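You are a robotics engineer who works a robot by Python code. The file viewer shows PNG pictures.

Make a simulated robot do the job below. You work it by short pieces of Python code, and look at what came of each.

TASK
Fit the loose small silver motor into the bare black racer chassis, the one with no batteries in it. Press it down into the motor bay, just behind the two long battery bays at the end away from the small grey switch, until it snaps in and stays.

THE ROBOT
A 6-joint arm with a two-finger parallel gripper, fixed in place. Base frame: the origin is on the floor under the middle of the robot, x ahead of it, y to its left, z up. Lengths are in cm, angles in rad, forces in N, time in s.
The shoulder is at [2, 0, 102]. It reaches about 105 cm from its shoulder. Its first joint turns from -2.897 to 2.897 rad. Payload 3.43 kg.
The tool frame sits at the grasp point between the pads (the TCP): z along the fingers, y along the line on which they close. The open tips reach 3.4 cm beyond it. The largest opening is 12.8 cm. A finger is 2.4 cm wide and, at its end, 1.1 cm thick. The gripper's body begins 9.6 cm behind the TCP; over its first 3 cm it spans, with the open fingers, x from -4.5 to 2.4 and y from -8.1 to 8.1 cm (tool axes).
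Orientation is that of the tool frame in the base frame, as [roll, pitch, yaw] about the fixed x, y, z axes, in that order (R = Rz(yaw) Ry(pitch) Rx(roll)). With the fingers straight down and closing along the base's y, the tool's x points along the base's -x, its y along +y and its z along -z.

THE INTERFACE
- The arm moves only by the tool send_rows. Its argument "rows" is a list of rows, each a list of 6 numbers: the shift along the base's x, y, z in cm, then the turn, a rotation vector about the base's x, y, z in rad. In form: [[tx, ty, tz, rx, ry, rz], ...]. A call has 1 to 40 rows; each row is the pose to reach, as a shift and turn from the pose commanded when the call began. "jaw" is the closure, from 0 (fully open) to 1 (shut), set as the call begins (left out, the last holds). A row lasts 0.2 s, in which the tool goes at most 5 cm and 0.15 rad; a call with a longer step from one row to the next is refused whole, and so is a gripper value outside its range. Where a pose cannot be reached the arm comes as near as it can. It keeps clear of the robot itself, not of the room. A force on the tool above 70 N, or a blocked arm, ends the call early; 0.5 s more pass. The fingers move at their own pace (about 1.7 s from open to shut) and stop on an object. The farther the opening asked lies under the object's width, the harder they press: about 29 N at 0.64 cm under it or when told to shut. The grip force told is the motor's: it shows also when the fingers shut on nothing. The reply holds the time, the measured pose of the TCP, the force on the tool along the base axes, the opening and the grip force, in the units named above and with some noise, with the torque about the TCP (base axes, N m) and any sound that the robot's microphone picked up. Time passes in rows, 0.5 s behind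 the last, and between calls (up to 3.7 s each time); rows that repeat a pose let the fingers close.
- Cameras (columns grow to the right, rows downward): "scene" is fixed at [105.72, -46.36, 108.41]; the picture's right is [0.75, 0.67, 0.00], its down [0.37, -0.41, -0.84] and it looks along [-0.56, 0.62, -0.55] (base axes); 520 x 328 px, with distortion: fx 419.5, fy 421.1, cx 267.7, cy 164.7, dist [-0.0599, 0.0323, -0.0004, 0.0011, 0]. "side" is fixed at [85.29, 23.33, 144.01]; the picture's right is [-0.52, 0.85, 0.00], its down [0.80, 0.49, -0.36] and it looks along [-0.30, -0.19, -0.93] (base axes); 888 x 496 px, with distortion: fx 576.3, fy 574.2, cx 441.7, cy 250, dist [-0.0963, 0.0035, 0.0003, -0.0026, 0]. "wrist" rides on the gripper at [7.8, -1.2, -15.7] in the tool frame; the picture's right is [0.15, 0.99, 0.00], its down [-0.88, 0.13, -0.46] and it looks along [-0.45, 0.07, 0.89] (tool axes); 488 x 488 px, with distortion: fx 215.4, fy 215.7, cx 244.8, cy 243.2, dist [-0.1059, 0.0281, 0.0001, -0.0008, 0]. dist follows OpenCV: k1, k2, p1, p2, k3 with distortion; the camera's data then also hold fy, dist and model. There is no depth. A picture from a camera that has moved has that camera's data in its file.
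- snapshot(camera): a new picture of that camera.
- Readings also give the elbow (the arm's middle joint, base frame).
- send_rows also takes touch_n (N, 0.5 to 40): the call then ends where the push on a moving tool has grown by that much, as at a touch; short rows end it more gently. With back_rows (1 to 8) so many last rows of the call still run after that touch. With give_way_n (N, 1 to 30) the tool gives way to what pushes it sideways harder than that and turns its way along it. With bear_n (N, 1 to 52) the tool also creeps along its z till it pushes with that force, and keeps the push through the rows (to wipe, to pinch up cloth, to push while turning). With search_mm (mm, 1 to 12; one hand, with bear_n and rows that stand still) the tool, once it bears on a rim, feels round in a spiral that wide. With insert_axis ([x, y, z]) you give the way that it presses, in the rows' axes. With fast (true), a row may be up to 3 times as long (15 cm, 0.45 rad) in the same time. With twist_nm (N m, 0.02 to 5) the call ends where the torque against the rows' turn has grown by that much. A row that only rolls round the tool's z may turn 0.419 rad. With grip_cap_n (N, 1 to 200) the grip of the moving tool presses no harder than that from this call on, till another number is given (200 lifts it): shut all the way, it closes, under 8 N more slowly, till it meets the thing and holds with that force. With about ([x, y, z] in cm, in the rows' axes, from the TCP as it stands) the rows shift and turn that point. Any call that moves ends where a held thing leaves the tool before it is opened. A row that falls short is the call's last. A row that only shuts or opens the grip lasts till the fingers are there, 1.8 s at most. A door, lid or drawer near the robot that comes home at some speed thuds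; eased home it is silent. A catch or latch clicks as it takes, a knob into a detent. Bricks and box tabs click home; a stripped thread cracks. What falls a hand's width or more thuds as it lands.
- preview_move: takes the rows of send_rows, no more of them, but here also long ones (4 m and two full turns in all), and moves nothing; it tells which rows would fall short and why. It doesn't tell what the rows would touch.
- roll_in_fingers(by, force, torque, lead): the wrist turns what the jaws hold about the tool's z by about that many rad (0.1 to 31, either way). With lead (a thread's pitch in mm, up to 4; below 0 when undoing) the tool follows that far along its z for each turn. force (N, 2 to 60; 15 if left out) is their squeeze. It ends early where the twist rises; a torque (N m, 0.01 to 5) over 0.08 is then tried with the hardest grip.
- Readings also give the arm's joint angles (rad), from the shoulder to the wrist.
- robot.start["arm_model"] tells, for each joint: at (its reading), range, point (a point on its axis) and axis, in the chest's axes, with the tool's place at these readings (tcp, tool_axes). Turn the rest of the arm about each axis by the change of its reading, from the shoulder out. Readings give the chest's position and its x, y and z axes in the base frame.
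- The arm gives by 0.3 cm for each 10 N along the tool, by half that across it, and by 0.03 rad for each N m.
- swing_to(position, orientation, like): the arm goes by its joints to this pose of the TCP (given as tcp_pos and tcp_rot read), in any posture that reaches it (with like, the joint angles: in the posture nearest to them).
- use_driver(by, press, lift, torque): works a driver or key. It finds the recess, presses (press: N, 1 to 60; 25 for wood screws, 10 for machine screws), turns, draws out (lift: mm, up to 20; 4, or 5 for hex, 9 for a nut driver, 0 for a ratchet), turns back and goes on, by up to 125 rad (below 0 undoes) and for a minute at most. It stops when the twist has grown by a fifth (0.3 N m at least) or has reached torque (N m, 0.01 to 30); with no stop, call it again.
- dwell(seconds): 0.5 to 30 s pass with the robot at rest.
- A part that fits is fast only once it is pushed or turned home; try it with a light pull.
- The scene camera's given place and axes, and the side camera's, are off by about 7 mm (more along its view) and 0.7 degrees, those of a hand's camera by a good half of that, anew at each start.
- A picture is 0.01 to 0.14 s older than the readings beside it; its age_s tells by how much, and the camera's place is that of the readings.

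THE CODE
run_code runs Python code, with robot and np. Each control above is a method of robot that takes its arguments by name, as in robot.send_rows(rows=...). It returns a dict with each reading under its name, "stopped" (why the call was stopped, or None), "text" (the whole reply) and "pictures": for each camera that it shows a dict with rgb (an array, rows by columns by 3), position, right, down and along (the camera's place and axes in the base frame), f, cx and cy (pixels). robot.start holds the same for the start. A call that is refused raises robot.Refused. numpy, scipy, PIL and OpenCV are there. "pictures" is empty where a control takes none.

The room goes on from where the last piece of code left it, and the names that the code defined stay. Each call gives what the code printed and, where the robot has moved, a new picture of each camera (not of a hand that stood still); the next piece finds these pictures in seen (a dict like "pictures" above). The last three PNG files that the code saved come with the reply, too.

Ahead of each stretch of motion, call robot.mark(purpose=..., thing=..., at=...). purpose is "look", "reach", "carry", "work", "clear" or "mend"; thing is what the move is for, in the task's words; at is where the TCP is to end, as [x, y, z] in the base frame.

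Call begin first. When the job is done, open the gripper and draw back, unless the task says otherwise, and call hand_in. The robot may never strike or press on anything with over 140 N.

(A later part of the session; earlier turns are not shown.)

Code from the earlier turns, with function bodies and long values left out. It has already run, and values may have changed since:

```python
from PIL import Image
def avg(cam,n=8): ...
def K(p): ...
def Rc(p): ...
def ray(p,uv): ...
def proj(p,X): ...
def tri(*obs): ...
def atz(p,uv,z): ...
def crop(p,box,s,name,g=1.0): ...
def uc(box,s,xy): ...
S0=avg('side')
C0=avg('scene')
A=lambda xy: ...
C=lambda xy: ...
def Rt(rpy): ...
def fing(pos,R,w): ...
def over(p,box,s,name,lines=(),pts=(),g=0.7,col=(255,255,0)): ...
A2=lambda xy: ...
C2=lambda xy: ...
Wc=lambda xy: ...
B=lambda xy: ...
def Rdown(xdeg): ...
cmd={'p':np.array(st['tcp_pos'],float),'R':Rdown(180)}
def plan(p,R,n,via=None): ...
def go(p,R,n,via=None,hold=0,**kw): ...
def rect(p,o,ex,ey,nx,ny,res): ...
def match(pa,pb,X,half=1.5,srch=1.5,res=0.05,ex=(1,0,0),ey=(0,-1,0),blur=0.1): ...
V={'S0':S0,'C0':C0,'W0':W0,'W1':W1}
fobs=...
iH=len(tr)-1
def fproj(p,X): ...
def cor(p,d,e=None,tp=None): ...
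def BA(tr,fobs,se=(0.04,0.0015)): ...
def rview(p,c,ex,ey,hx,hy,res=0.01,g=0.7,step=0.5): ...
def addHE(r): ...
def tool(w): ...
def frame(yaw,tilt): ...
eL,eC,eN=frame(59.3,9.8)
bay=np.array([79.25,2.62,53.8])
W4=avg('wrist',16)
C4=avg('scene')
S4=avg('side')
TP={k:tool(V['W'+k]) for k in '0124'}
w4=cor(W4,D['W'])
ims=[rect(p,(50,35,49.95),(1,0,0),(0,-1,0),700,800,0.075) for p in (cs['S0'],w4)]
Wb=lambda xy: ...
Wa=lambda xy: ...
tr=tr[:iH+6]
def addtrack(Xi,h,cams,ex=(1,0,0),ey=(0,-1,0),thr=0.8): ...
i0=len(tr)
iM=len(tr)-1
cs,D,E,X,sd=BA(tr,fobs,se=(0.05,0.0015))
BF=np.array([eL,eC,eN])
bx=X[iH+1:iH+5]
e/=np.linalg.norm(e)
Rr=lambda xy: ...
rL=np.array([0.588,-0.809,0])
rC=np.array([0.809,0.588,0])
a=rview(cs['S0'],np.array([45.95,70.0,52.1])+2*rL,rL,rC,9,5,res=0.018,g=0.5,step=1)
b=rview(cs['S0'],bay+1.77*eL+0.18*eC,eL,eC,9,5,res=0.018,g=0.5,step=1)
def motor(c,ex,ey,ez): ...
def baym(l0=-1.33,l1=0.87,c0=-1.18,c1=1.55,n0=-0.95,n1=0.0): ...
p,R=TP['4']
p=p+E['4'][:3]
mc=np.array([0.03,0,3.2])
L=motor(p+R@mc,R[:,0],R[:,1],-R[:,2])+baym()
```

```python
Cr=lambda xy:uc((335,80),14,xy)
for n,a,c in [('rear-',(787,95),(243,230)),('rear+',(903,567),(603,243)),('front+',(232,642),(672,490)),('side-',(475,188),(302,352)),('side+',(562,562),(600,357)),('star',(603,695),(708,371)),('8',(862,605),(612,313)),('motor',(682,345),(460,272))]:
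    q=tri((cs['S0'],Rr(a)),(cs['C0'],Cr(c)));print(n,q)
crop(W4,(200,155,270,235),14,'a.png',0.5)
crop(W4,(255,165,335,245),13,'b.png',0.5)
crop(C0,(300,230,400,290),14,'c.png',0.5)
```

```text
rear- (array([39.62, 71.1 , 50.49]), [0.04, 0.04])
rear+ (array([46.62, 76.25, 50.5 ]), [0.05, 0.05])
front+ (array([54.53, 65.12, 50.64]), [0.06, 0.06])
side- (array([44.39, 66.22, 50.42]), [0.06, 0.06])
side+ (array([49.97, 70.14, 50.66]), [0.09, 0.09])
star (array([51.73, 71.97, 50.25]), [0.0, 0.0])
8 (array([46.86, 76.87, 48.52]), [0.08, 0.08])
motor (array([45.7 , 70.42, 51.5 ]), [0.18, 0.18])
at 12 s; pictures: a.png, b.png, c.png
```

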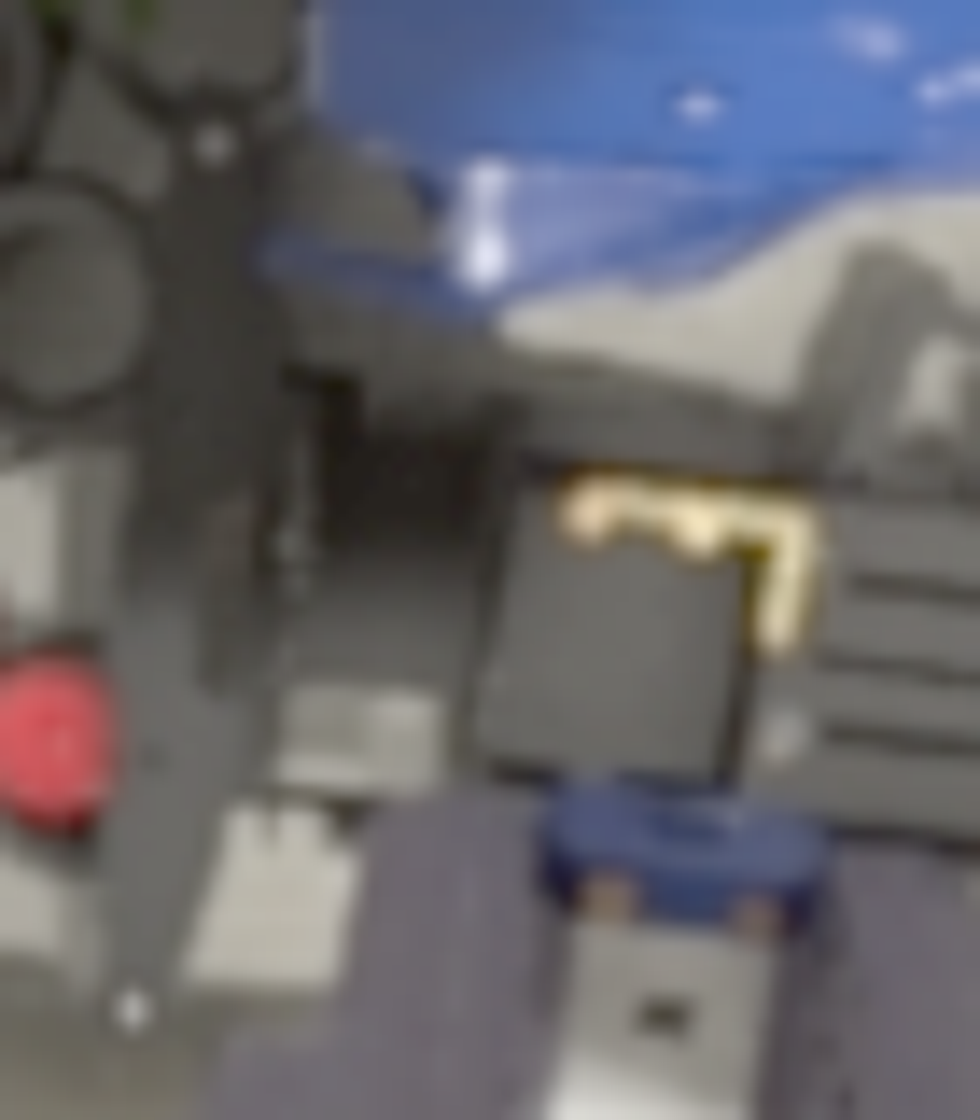

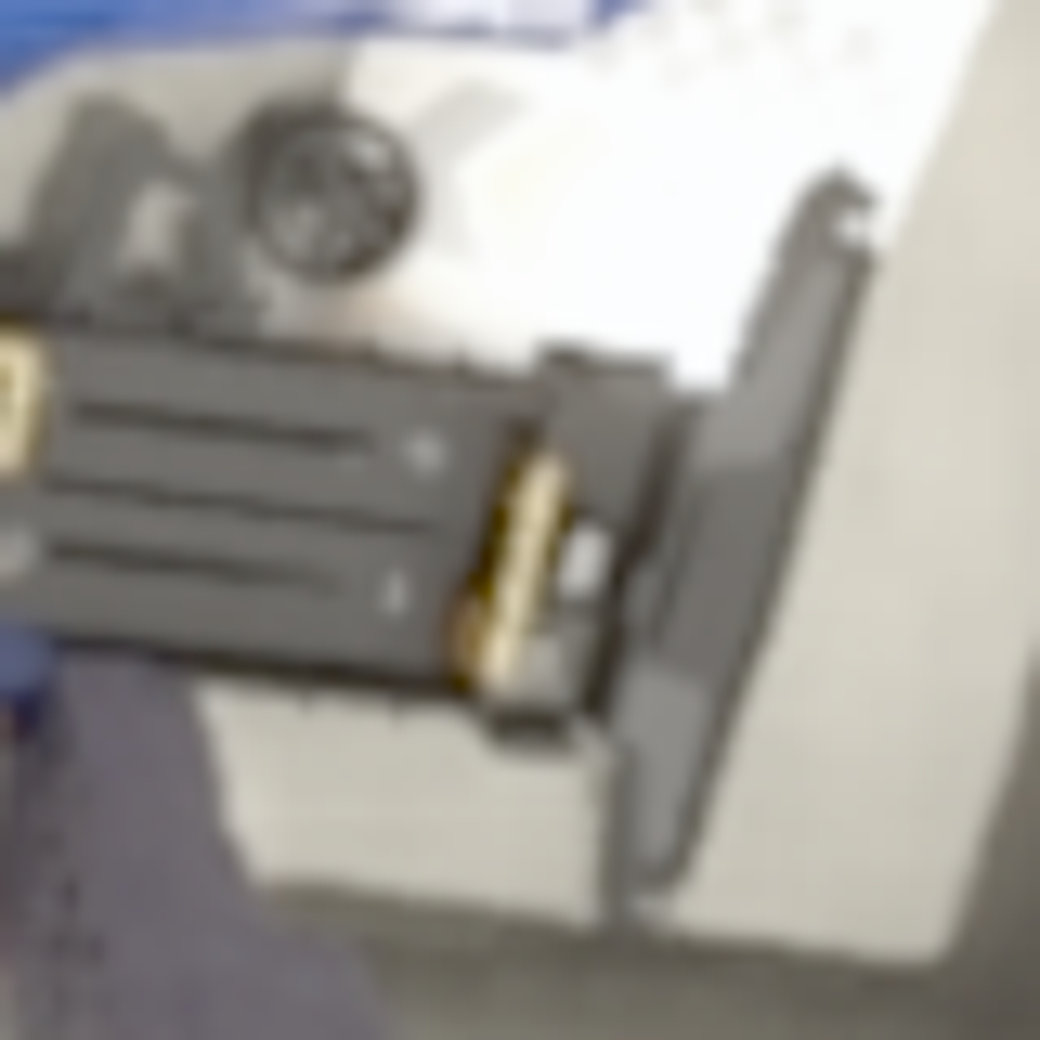

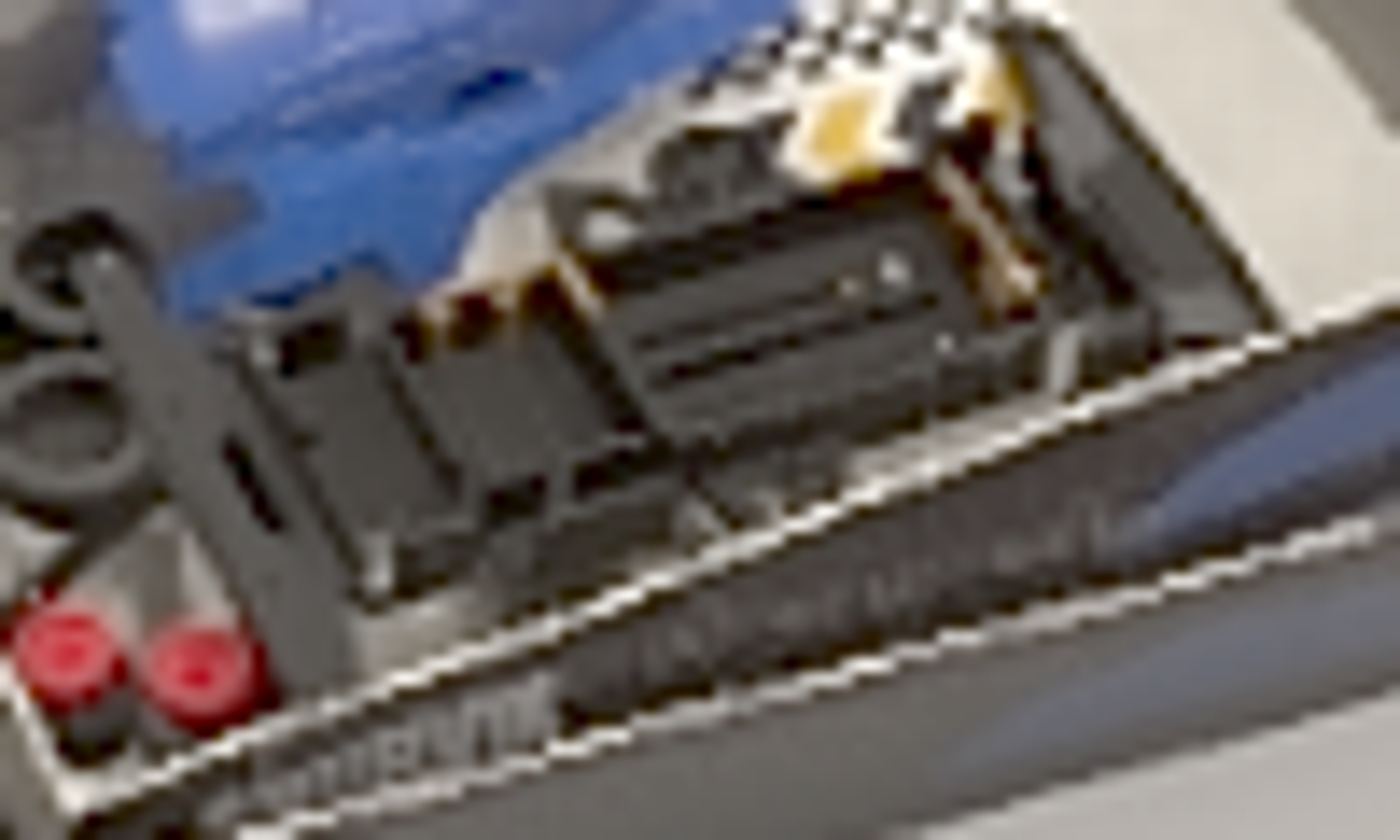

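```python
crop(S0,(312,312,404,432),11,'a.png',0.5)
crop(S0,(740,370,845,442),12,'b.png',0.5)
```

```text
at 12 s; pictures: a.png, b.png
```

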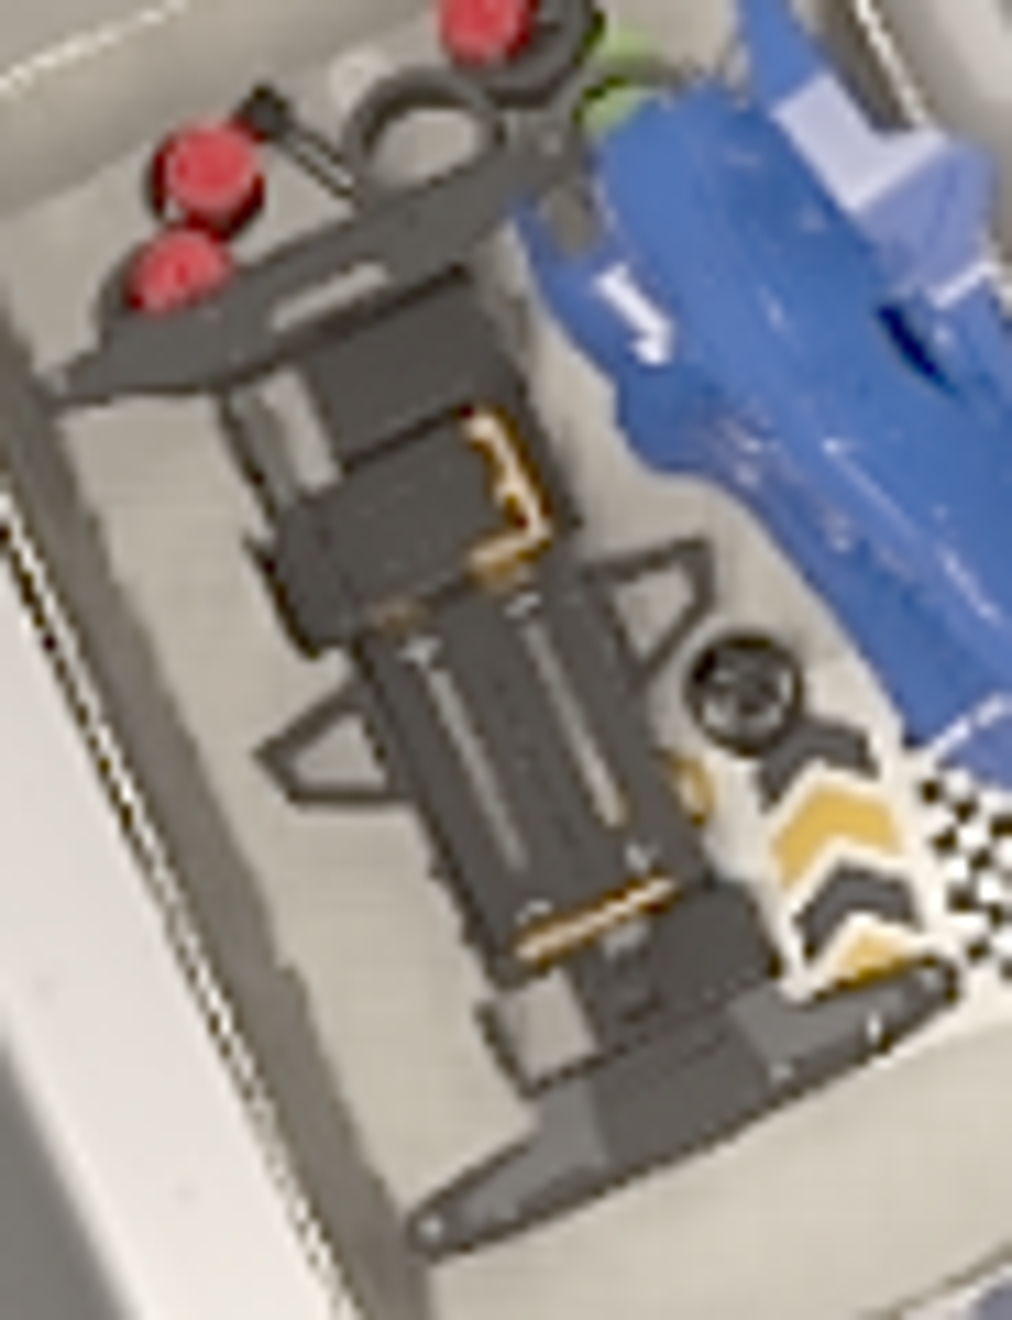

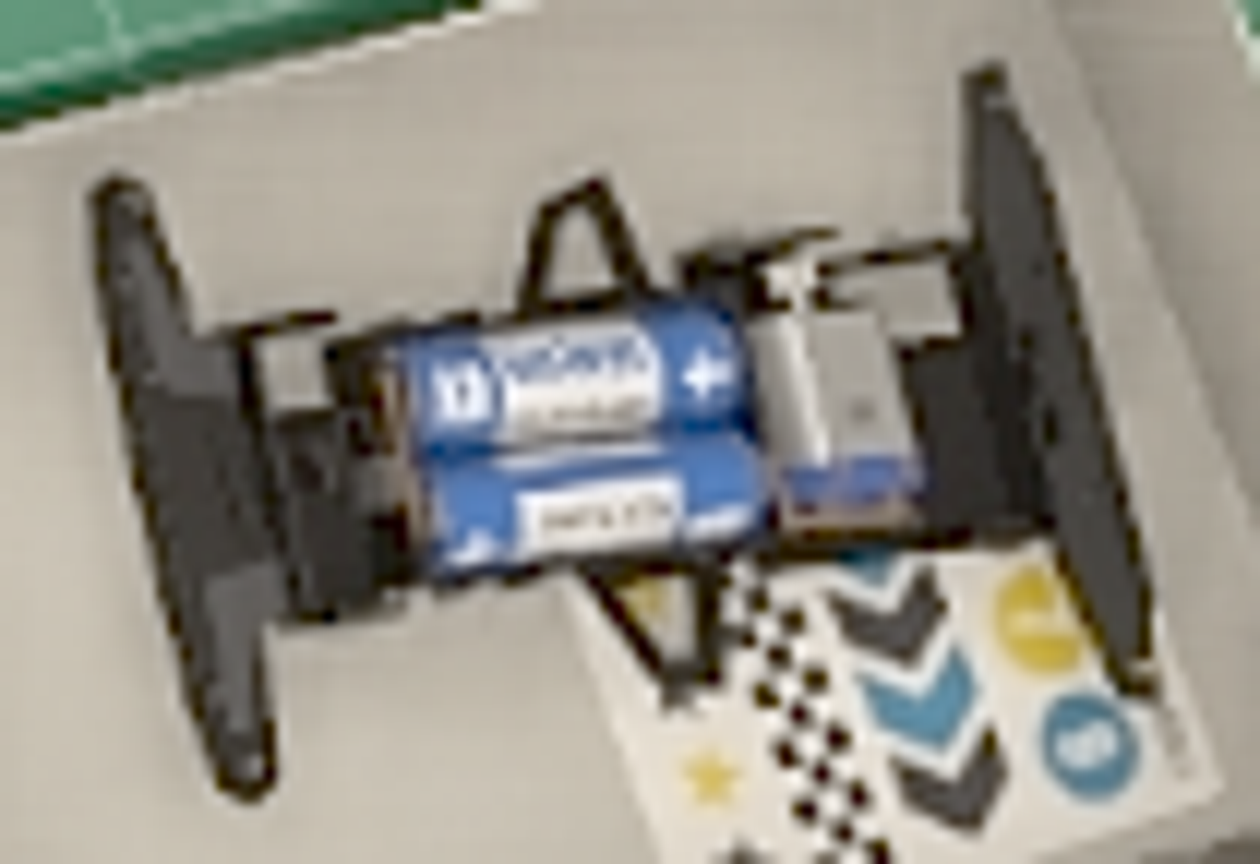

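```python
Sa=lambda xy:('S0',uc((312,312),11,xy)); Wp=lambda xy:('W4',uc((200,155),14,xy)); Wq=lambda xy:('W4',uc((255,165),13,xy)); Cc=lambda xy:('C0',uc((300,230),14,xy))
pts={'rear+':[Sa((551,141)),Wp((213,143)),Cc((102,260))],
'rear-':[Sa((52,390)),Wp((131,1008))],
'front+':[Sa((930,975)),Wq((840,198)),Cc((1030,35))],
'front-':[Sa((431,1227)),Wq((655,868))],
'plus front':[Sa((639,858)),Wq((423,452)),Cc((893,268))],
'minus front':[Sa((535,909)),Wq((393,593)),Cc((946,343))],
'side+ corner':[Sa((708,538)),Cc((545,185))],
'cu1':[Sa((482,428)),Wp((585,517)),Cc((432,315))],
'cu2':[Sa((517,488)),Wp((700,528)),Cc((503,297))],
'cu corner':[Sa((540,535)),Wp((795,525)),Cc((566,260))],
'cu end':[Sa((472,566)),Wp((775,645)),Cc((600,308))],
'slot+ rear':[Sa((528,625)),Wq((72,410)),Cc((632,345))],
'slot- rear':[Sa((432,672)),Wq((48,551))],
'switch':[Sa((625,938)),Wq((585,562))],
'red3':[Sa((181,278)),Wp((55,742)),Cc((199,672))],
'red2':[Sa((208,172)),Wa2:=('W4',Wa((22,313))),Cc((70,650))],
'tyre':[Sa((420,145)),('W4',Wa((108,133))),Cc((65,425))],
'blackwheel':[Sa((745,692)),Wq((338,196)),Cc((715,160))]}
Q={}
for n,o in pts.items():
    q=tri(*[(cs[k],uv) for k,uv in o]);Q[n]=BF@(q[0]-bay);print(n,Q[n].round(2),q[1])
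Sb=lambda xy:uc((740,370),12,xy)
for z in (50.3,50.6):
    q=[atz(cs['S0'],Sb(a),z) for a in [(993,85),(1138,672),(128,198),(250,768)]]
    print(np.linalg.norm(q[0]-q[1]),np.linalg.norm(q[2]-q[3]),np.linalg.norm(q[0]+q[1]-q[2]-q[3])/2)
```

```text
rear+ [-4.27  4.15  0.3 ] [0.05, 0.05, 0.01]
rear- [-4.41 -3.93 -0.2 ] [0.01, 0.01]
front+ [ 9.06  3.93 -1.62] [0.11, 0.12, 0.12]
front- [ 9.05 -3.57 -1.68] [0.2, 0.2]
plus front [ 5.5   0.89 -1.55] [0.04, 0.05, 0.02]
minus front [ 5.49 -0.64 -1.48] [0.08, 0.03, 0.06]
side+ corner [ 1.88  3.72 -0.89] [0.04, 0.04]
cu1 [-0.75  1.48  0.16] [0.02, 0.02, 0.02]
cu2 [ 0.26  1.52 -0.02] [0.06, 0.06, 0.02]
cu corner [1.14 1.61 0.11] [0.01, 0.05, 0.06]
cu end [1.14 0.56 0.23] [0.01, 0.06, 0.05]
slot+ rear [ 1.76  0.89 -1.13] [0.04, 0.0, 0.04]
slot- rear [ 1.77 -0.63 -1.18] [0.01, 0.01]
switch [ 6.97  0.36 -0.17] [0.01, 0.01]
red3 [-5.45 -1.64 -0.92] [0.03, 0.04, 0.02]
red2 [-6.86 -0.64 -0.89] [0.03, 0.07, 0.05]
tyre [-5.6   2.44 -0.54] [0.11, 0.1, 0.03]
blackwheel [ 4.1   3.31 -1.17] [0.09, 0.12, 0.08]
8.200284568966508 7.731101942514187 13.496601371252538
8.174020774135244 7.706340841416999 13.453374582431628
at 12 s; pictures: none, as the robot has not moved
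```

```python
rim=bay-0.22*eL+0.17*eC
fL,fC,fN=frame(58.8,3.3);FB=np.array([fL,fC,fN]);RC=np.array([fC,fL,-fN]).T
mc=np.array([0.08,-0.03,3.17])
off=TP['4'][0]+E['4'][:3]-cmd['p'];print(off)
def tcp_for(h,dl=0,dc=0): return rim+dl*fL+dc*fC+(h+0.75)*fN-RC@mc
def baym(l0=-1.1,l1=1.1,c0=-1.35,c1=1.35,n0=-1.0,n1=0.0):
    q=[(l0,c0),(l1,c0),(l1,c1),(l0,c1)];L=[]
    P_=lambda a,n:rim+a[0]*fL+a[1]*fC+n*fN
    for i in range(4):L+=[(P_(q[i],n1),P_(q[(i+1)%4],n1)),(P_(q[i],n0),P_(q[i],n1))]
    return L
robot.mark(purpose="carry",thing="small silver motor to the motor bay of the bare black chassis",at=tcp_for(-0.5).round(2).tolist())
r5=go(tcp_for(0.7)-off,RC,8,hold=1);addHE(r5)
W5=avg('wrist',12);C5=avg('scene',12);S5=avg('side')
p,R=tool(W5);print(FB@(p+R@mc-rim))
L=motor(p+R@mc,R[:,0],R[:,1],-R[:,2])+baym()
crop(W5,(205,185,295,255),13,'a.png',0.55)
over(cor(W5,D['W']),(205,185,295,255),13,'b.png',L,g=0.55)
a=crop(C5,(320,235,360,280),17,'c.png',0.55);over(cor(C5,D['C']),(320,235,360,280),17,'c.png',L,g=0.55)
Image.fromarray(np.hstack([np.array(a),np.array(Image.open('c.png'))])).save('c.png')
```

```text
[0.02606088 0.15800019 0.02899978]
time: 13.7
tcp_pos: [79.08, 2.25, 58.55]
tcp_rot: [3.082, -0.002, 2.597]
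contact_force: [-0.7, 0.1, -0.2]
ft_torque: [0.03, -0.02, 0.0]
gripper_width: 1.92
grip_force: 15.8
joint angles: [-0.012, 1.484, 0.0, 0.644, 0.061, 0.984, 0.522]
elbow: [42.06, 0.62, 101.56]
joints allow a turn about the tool's z of: [2.443, -3.491]
chest position: [0.01, -0.03, 101.96]
chest axes: [[1.0, 0.0, -0.0006], [0.0, 1.0, 0.0], [0.0006, 0.0, 1.0]]
[-0.04067732 -0.09896504  1.41264425]
at 14 s; pictures: scene, wrist, side, a.png, b.png, c.png
```

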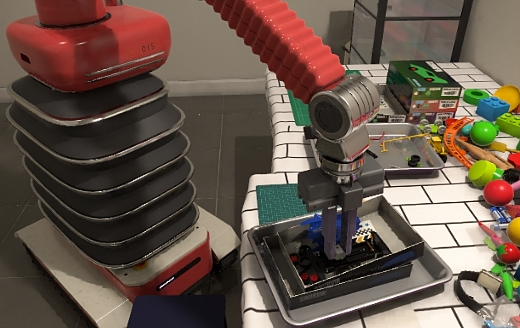

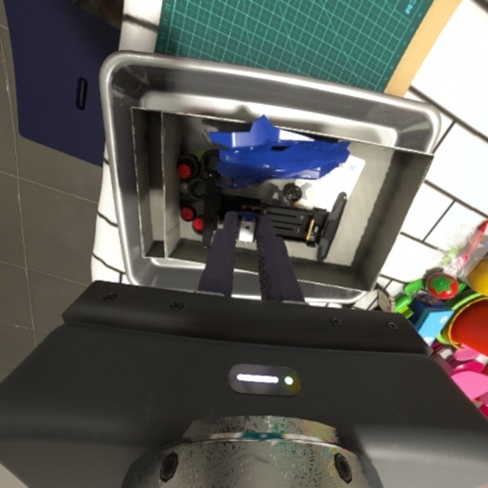

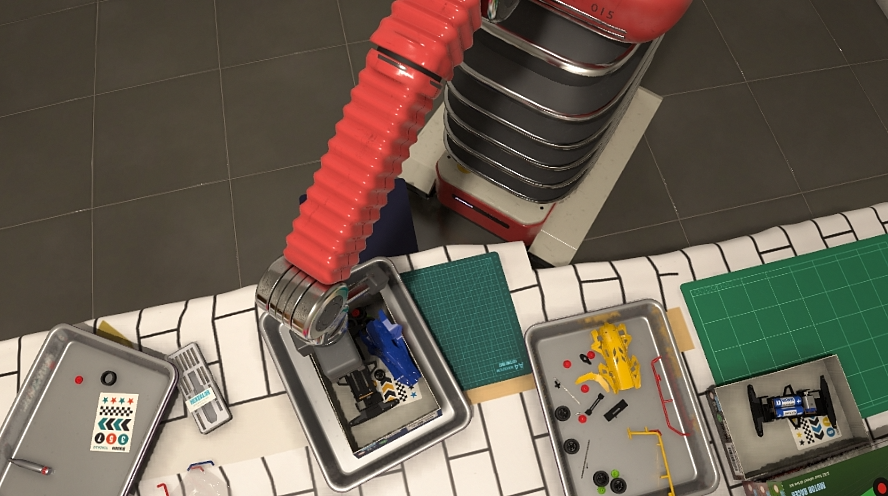

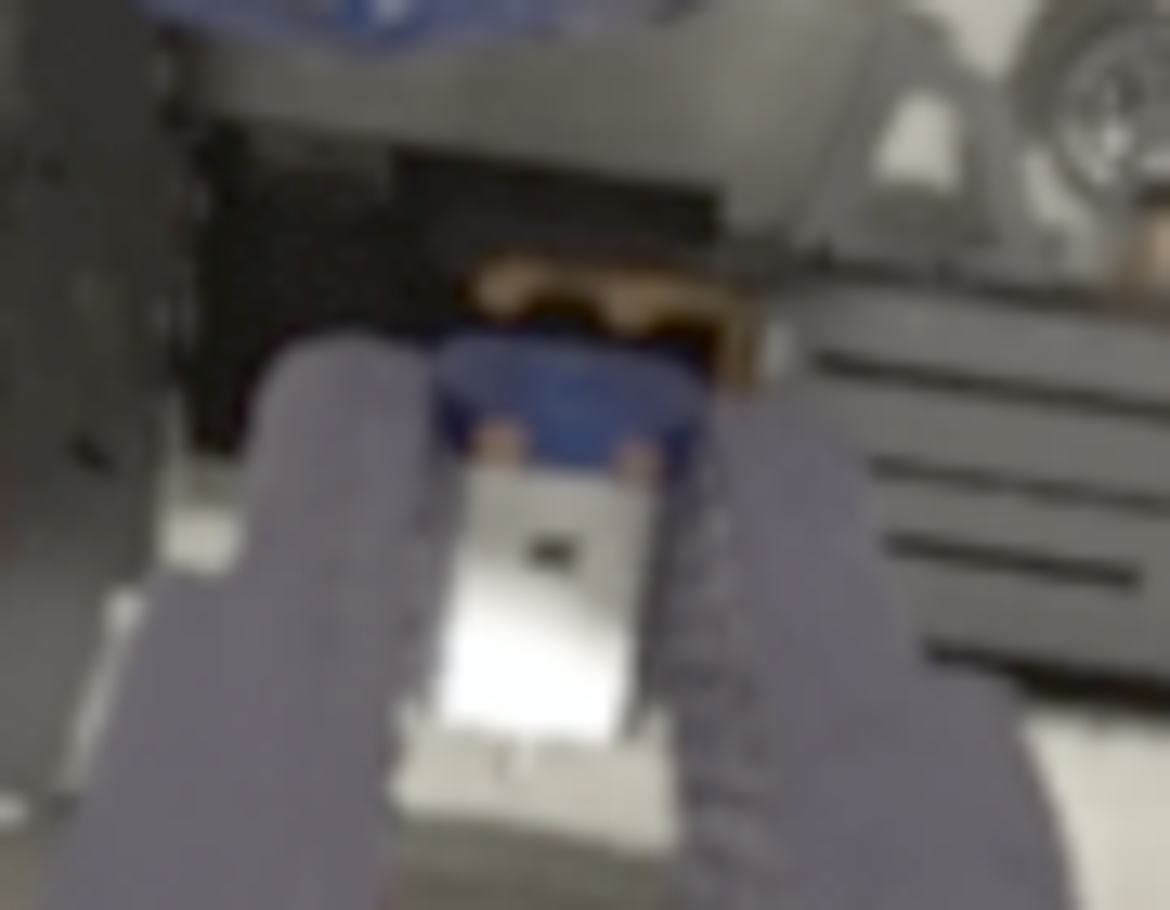

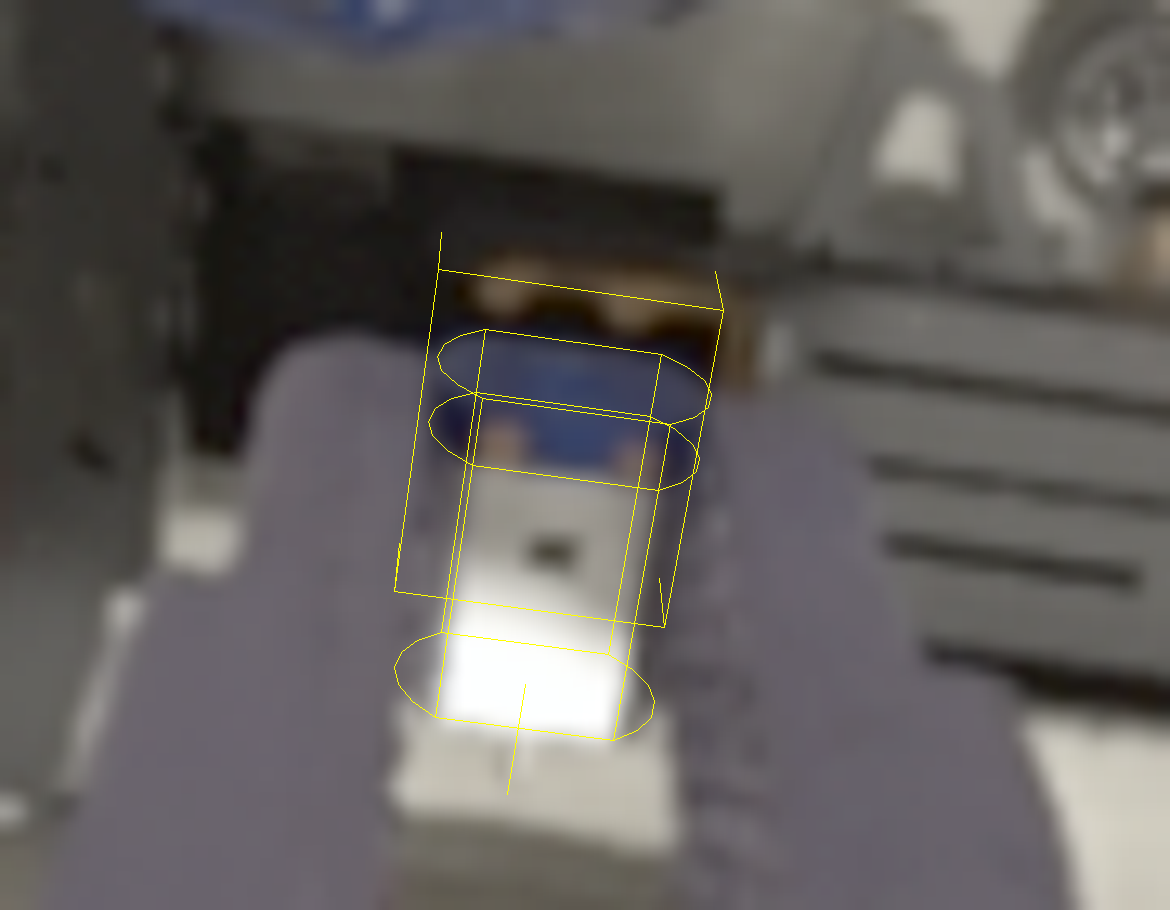

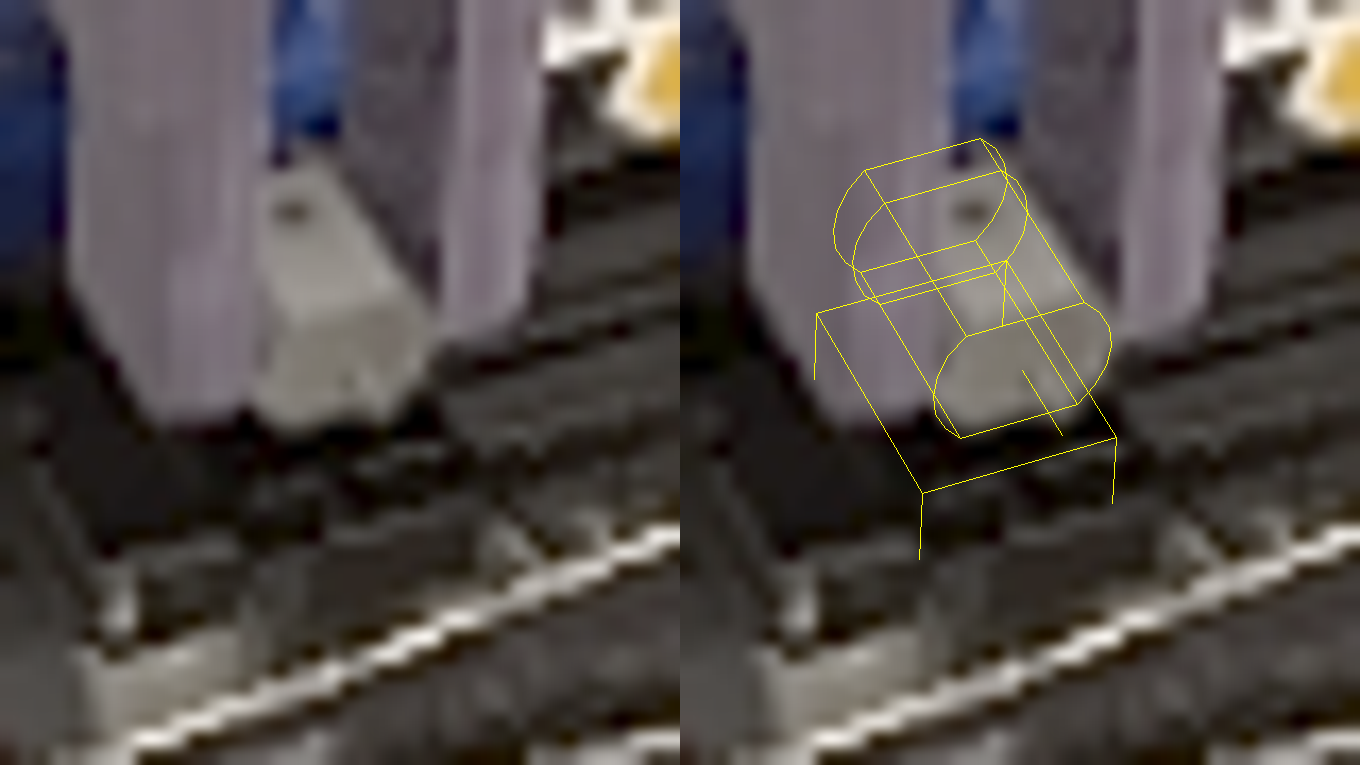

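```python
V['W5']=W5;V['C5']=C5
TP={k:tool(V['W'+k]) for k in '01245'}
W5u=lambda xy:uc((205,185),13,xy)
w5=cor(W5,D['W'])
tr=tr[:iM+1]
tr[i0][0].update(dict(pts['cu corner']));tr[i0][0]['W5']=W5u((738,314))
for i in (20,21,22,23,24,27,28,30,31,32,33):
    Xi=X[i];o_,d_=ray(cs['W4'],tr[i][0]['W4']);Xi=o_+d_*((Xi-o_)@d_)
    q,sc,d=match(cs['W4'],w5,Xi,0.7,0.6,ex=eL,ey=-eC);print(i,round(sc,2),None if d is None else (FB@d).round(2))
    if sc>0.85:tr[i][0]['W5']=q
j0=len(tr)
for n,xy in (('cu1',(500,292)),('cu2',(625,307)),('rear-',(8,810))):
    t=dict(pts[n]);t['W5']=W5u(xy);tr.append((t,None))
tr.append(({'W5':W5u((551,552)),'C5':uc((320,235),17,(292,210))},None))
cs,D,E,X,sd=BA(tr,fobs,se=(0.05,0.0015))
for i in [i0]+list(range(j0,len(tr))):print(i,(FB@(X[i]-rim)).round(2),sd[i].round(2),{k:(fproj(cs[k],X[i])-uv).round(1).tolist() for k,uv in tr[i][0].items()})
for k,i in (('4',iM),('5',-1)):
    p,R=TP[k];print('hole in tool',R.T@(X[i]-p-E[k][:3]))
Image.fromarray(np.vstack([rview(cs[k],rim+2.5*fL-0.9*fN,fL,fC,8,4.5,res=0.018,g=0.5,step=1) for k in ('S0','W5','C0')])).save('b.png')
```

```text
20 0.95 [-0.05  0.07 -0.01]
21 0.75 [-0.13  0.04 -0.01]
22 0.88 [-0.47 -0.03 -0.05]
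23 0.73 [0.56 0.41 0.06]
24 0.87 [-0.06 -0.   -0.01]
27 0.8 [0.   0.07 0.  ]
28 0.98 [-0.1  -0.04 -0.01]
30 0.99 [-0.1  -0.02 -0.01]
31 0.97 [-0.11  0.09 -0.01]
32 0 None
33 0 None
chi2 97.51326400924368 dof 181 finger [ 0.065 -0.007]
S [-0.0634 -0.0527  0.019   0.0005  0.0009  0.0122]
C [ 0.3043 -0.221   0.4243 -0.0033 -0.0022 -0.0048]
W [-0.0119  0.0254 -0.4154  0.0034  0.0041 -0.0035]
0 [-0.0015 -0.0022  0.0219 -0.0005 -0.0006  0.0001]
1 [-0.0014 -0.0729  0.0259 -0.0005  0.0001  0.0005]
2 [ 0.027   0.0655 -0.032   0.0005 -0.0003 -0.0005]
4 [-0.0303 -0.0446 -0.064  -0.0008  0.0004 -0.0001]
5 [ 0.0053  0.0496  0.0514  0.0008 -0.     -0.0004]
29 [1.28 1.42 0.24] [0.05 0.05 0.11] {'S0': [-0.0, -0.1], 'C0': [-0.4, 0.1], 'W4': [0.1, 0.3], 'W5': [0.2, -0.1]}
35 [-0.56  1.27  0.09] [0.05 0.04 0.11] {'S0': [-0.1, 0.0], 'W4': [0.1, -0.1], 'C0': [0.2, -0.0], 'W5': [-0.1, -0.1]}
36 [0.44 1.29 0.06] [0.05 0.05 0.11] {'S0': [-0.7, 0.1], 'W4': [-0.2, -0.1], 'C0': [0.1, -0.1], 'W5': [0.2, -0.1]}
37 [-4.11 -4.15 -0.63] [0.07 0.06 0.16] {'S0': [-0.0, 0.0], 'W4': [0.2, 0.1], 'W5': [-0.1, -0.1]}
38 [0.01 0.1  2.28] [0.06 0.05 0.11] {'W5': [0.0, 0.0], 'C5': [-0.1, 0.0]}
hole in tool [ 0.24398351 -0.02884822  2.40550901]
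hole in tool [ 0.26271541 -0.02778124  2.35562395]
at 14 s; pictures: b.png
```

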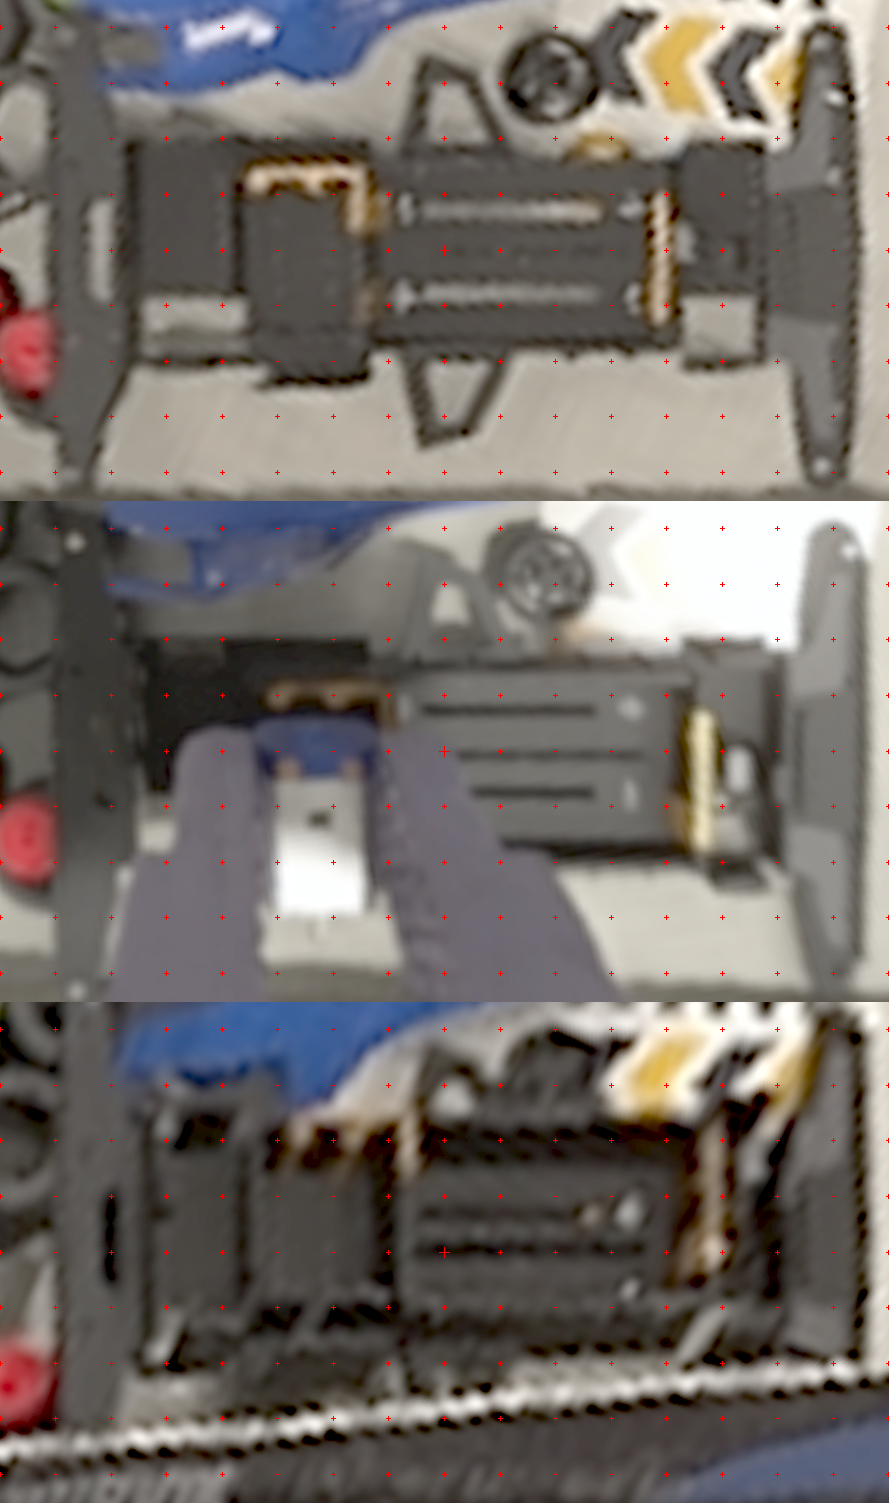

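```python
robot.mark(purpose="carry",thing="small silver motor into the motor bay",at=tcp_for(-0.4).round(2).tolist())
lat=-0.05*fL+0.05*fC
ds=[0.15,0.35,0.5,0.62,0.72,0.82,0.9,0.98,1.06,1.14,1.22,1.3,1.38,1.46,1.54,1.62,1.7]
rows=[[*map(float,lat*min(1,d/0.3)-d*fN),0,0,0] for d in ds]
r6=robot.send_rows(rows=rows,touch_n=3.5);print(r6['text']);addHE(r6)
def look():
    W=avg('wrist',10);Cn=avg('scene',10)
    p,R=tool(W);print('tcp',FB@(p-rim),'motor',FB@(p+R@mc-rim))
    crop(W,(175,170,355,270),7,'a.png',0.55)
    a=crop(Cn,(300,230,400,290),10,'c.png',0.55);b=crop(C0,(300,230,400,290),10,'c.png',0.55)
    Image.fromarray(np.vstack([np.array(a),np.array(b)])).save('c.png')
    return W,Cn
W6,C6=look();print(FB@(np.array(r6['tcp_pos'])-np.array(r5['tcp_pos'])),FB@np.array(r6['contact_force']),FB@np.array(r6['ft_torque']))
crop(W6,(205,185,295,255),13,'b.png',0.55)
```

```text
time: 16.3
tcp_pos: [78.83, 2.18, 57.61]
tcp_rot: [3.082, -0.002, 2.597]
contact_force: [-0.3, -0.1, 1.4]
ft_torque: [0.03, 0.02, -0.01]
gripper_width: 1.92
grip_force: 15.3
joint angles: [-0.012, 1.501, 0.0, 0.634, 0.063, 0.977, 0.522]
elbow: [41.87, 0.4, 100.79]
joints allow a turn about the tool's z of: [2.443, -3.491]
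chest position: [0.0, -0.03, 101.96]
chest axes: [[1.0, 0.0, -0.0005], [0.0, 1.0, 0.0], [0.0005, 0.0, 1.0]]
stopped in row 11: the force on the tool changed by as much as was asked; the commanded pose now lies on the row's line, as far along as the tool got
tcp [-0.06457941  0.09809016  3.84602944] motor [-0.08741423  0.18649401  0.67619296]
[-0.24317841  0.17757917 -0.9275397 ] [-0.15995536  0.20480658  1.41154828] [ 0.03201832 -0.01530039 -0.01186277]
at 16 s; pictures: scene, wrist, side, a.png, c.png, b.png
```

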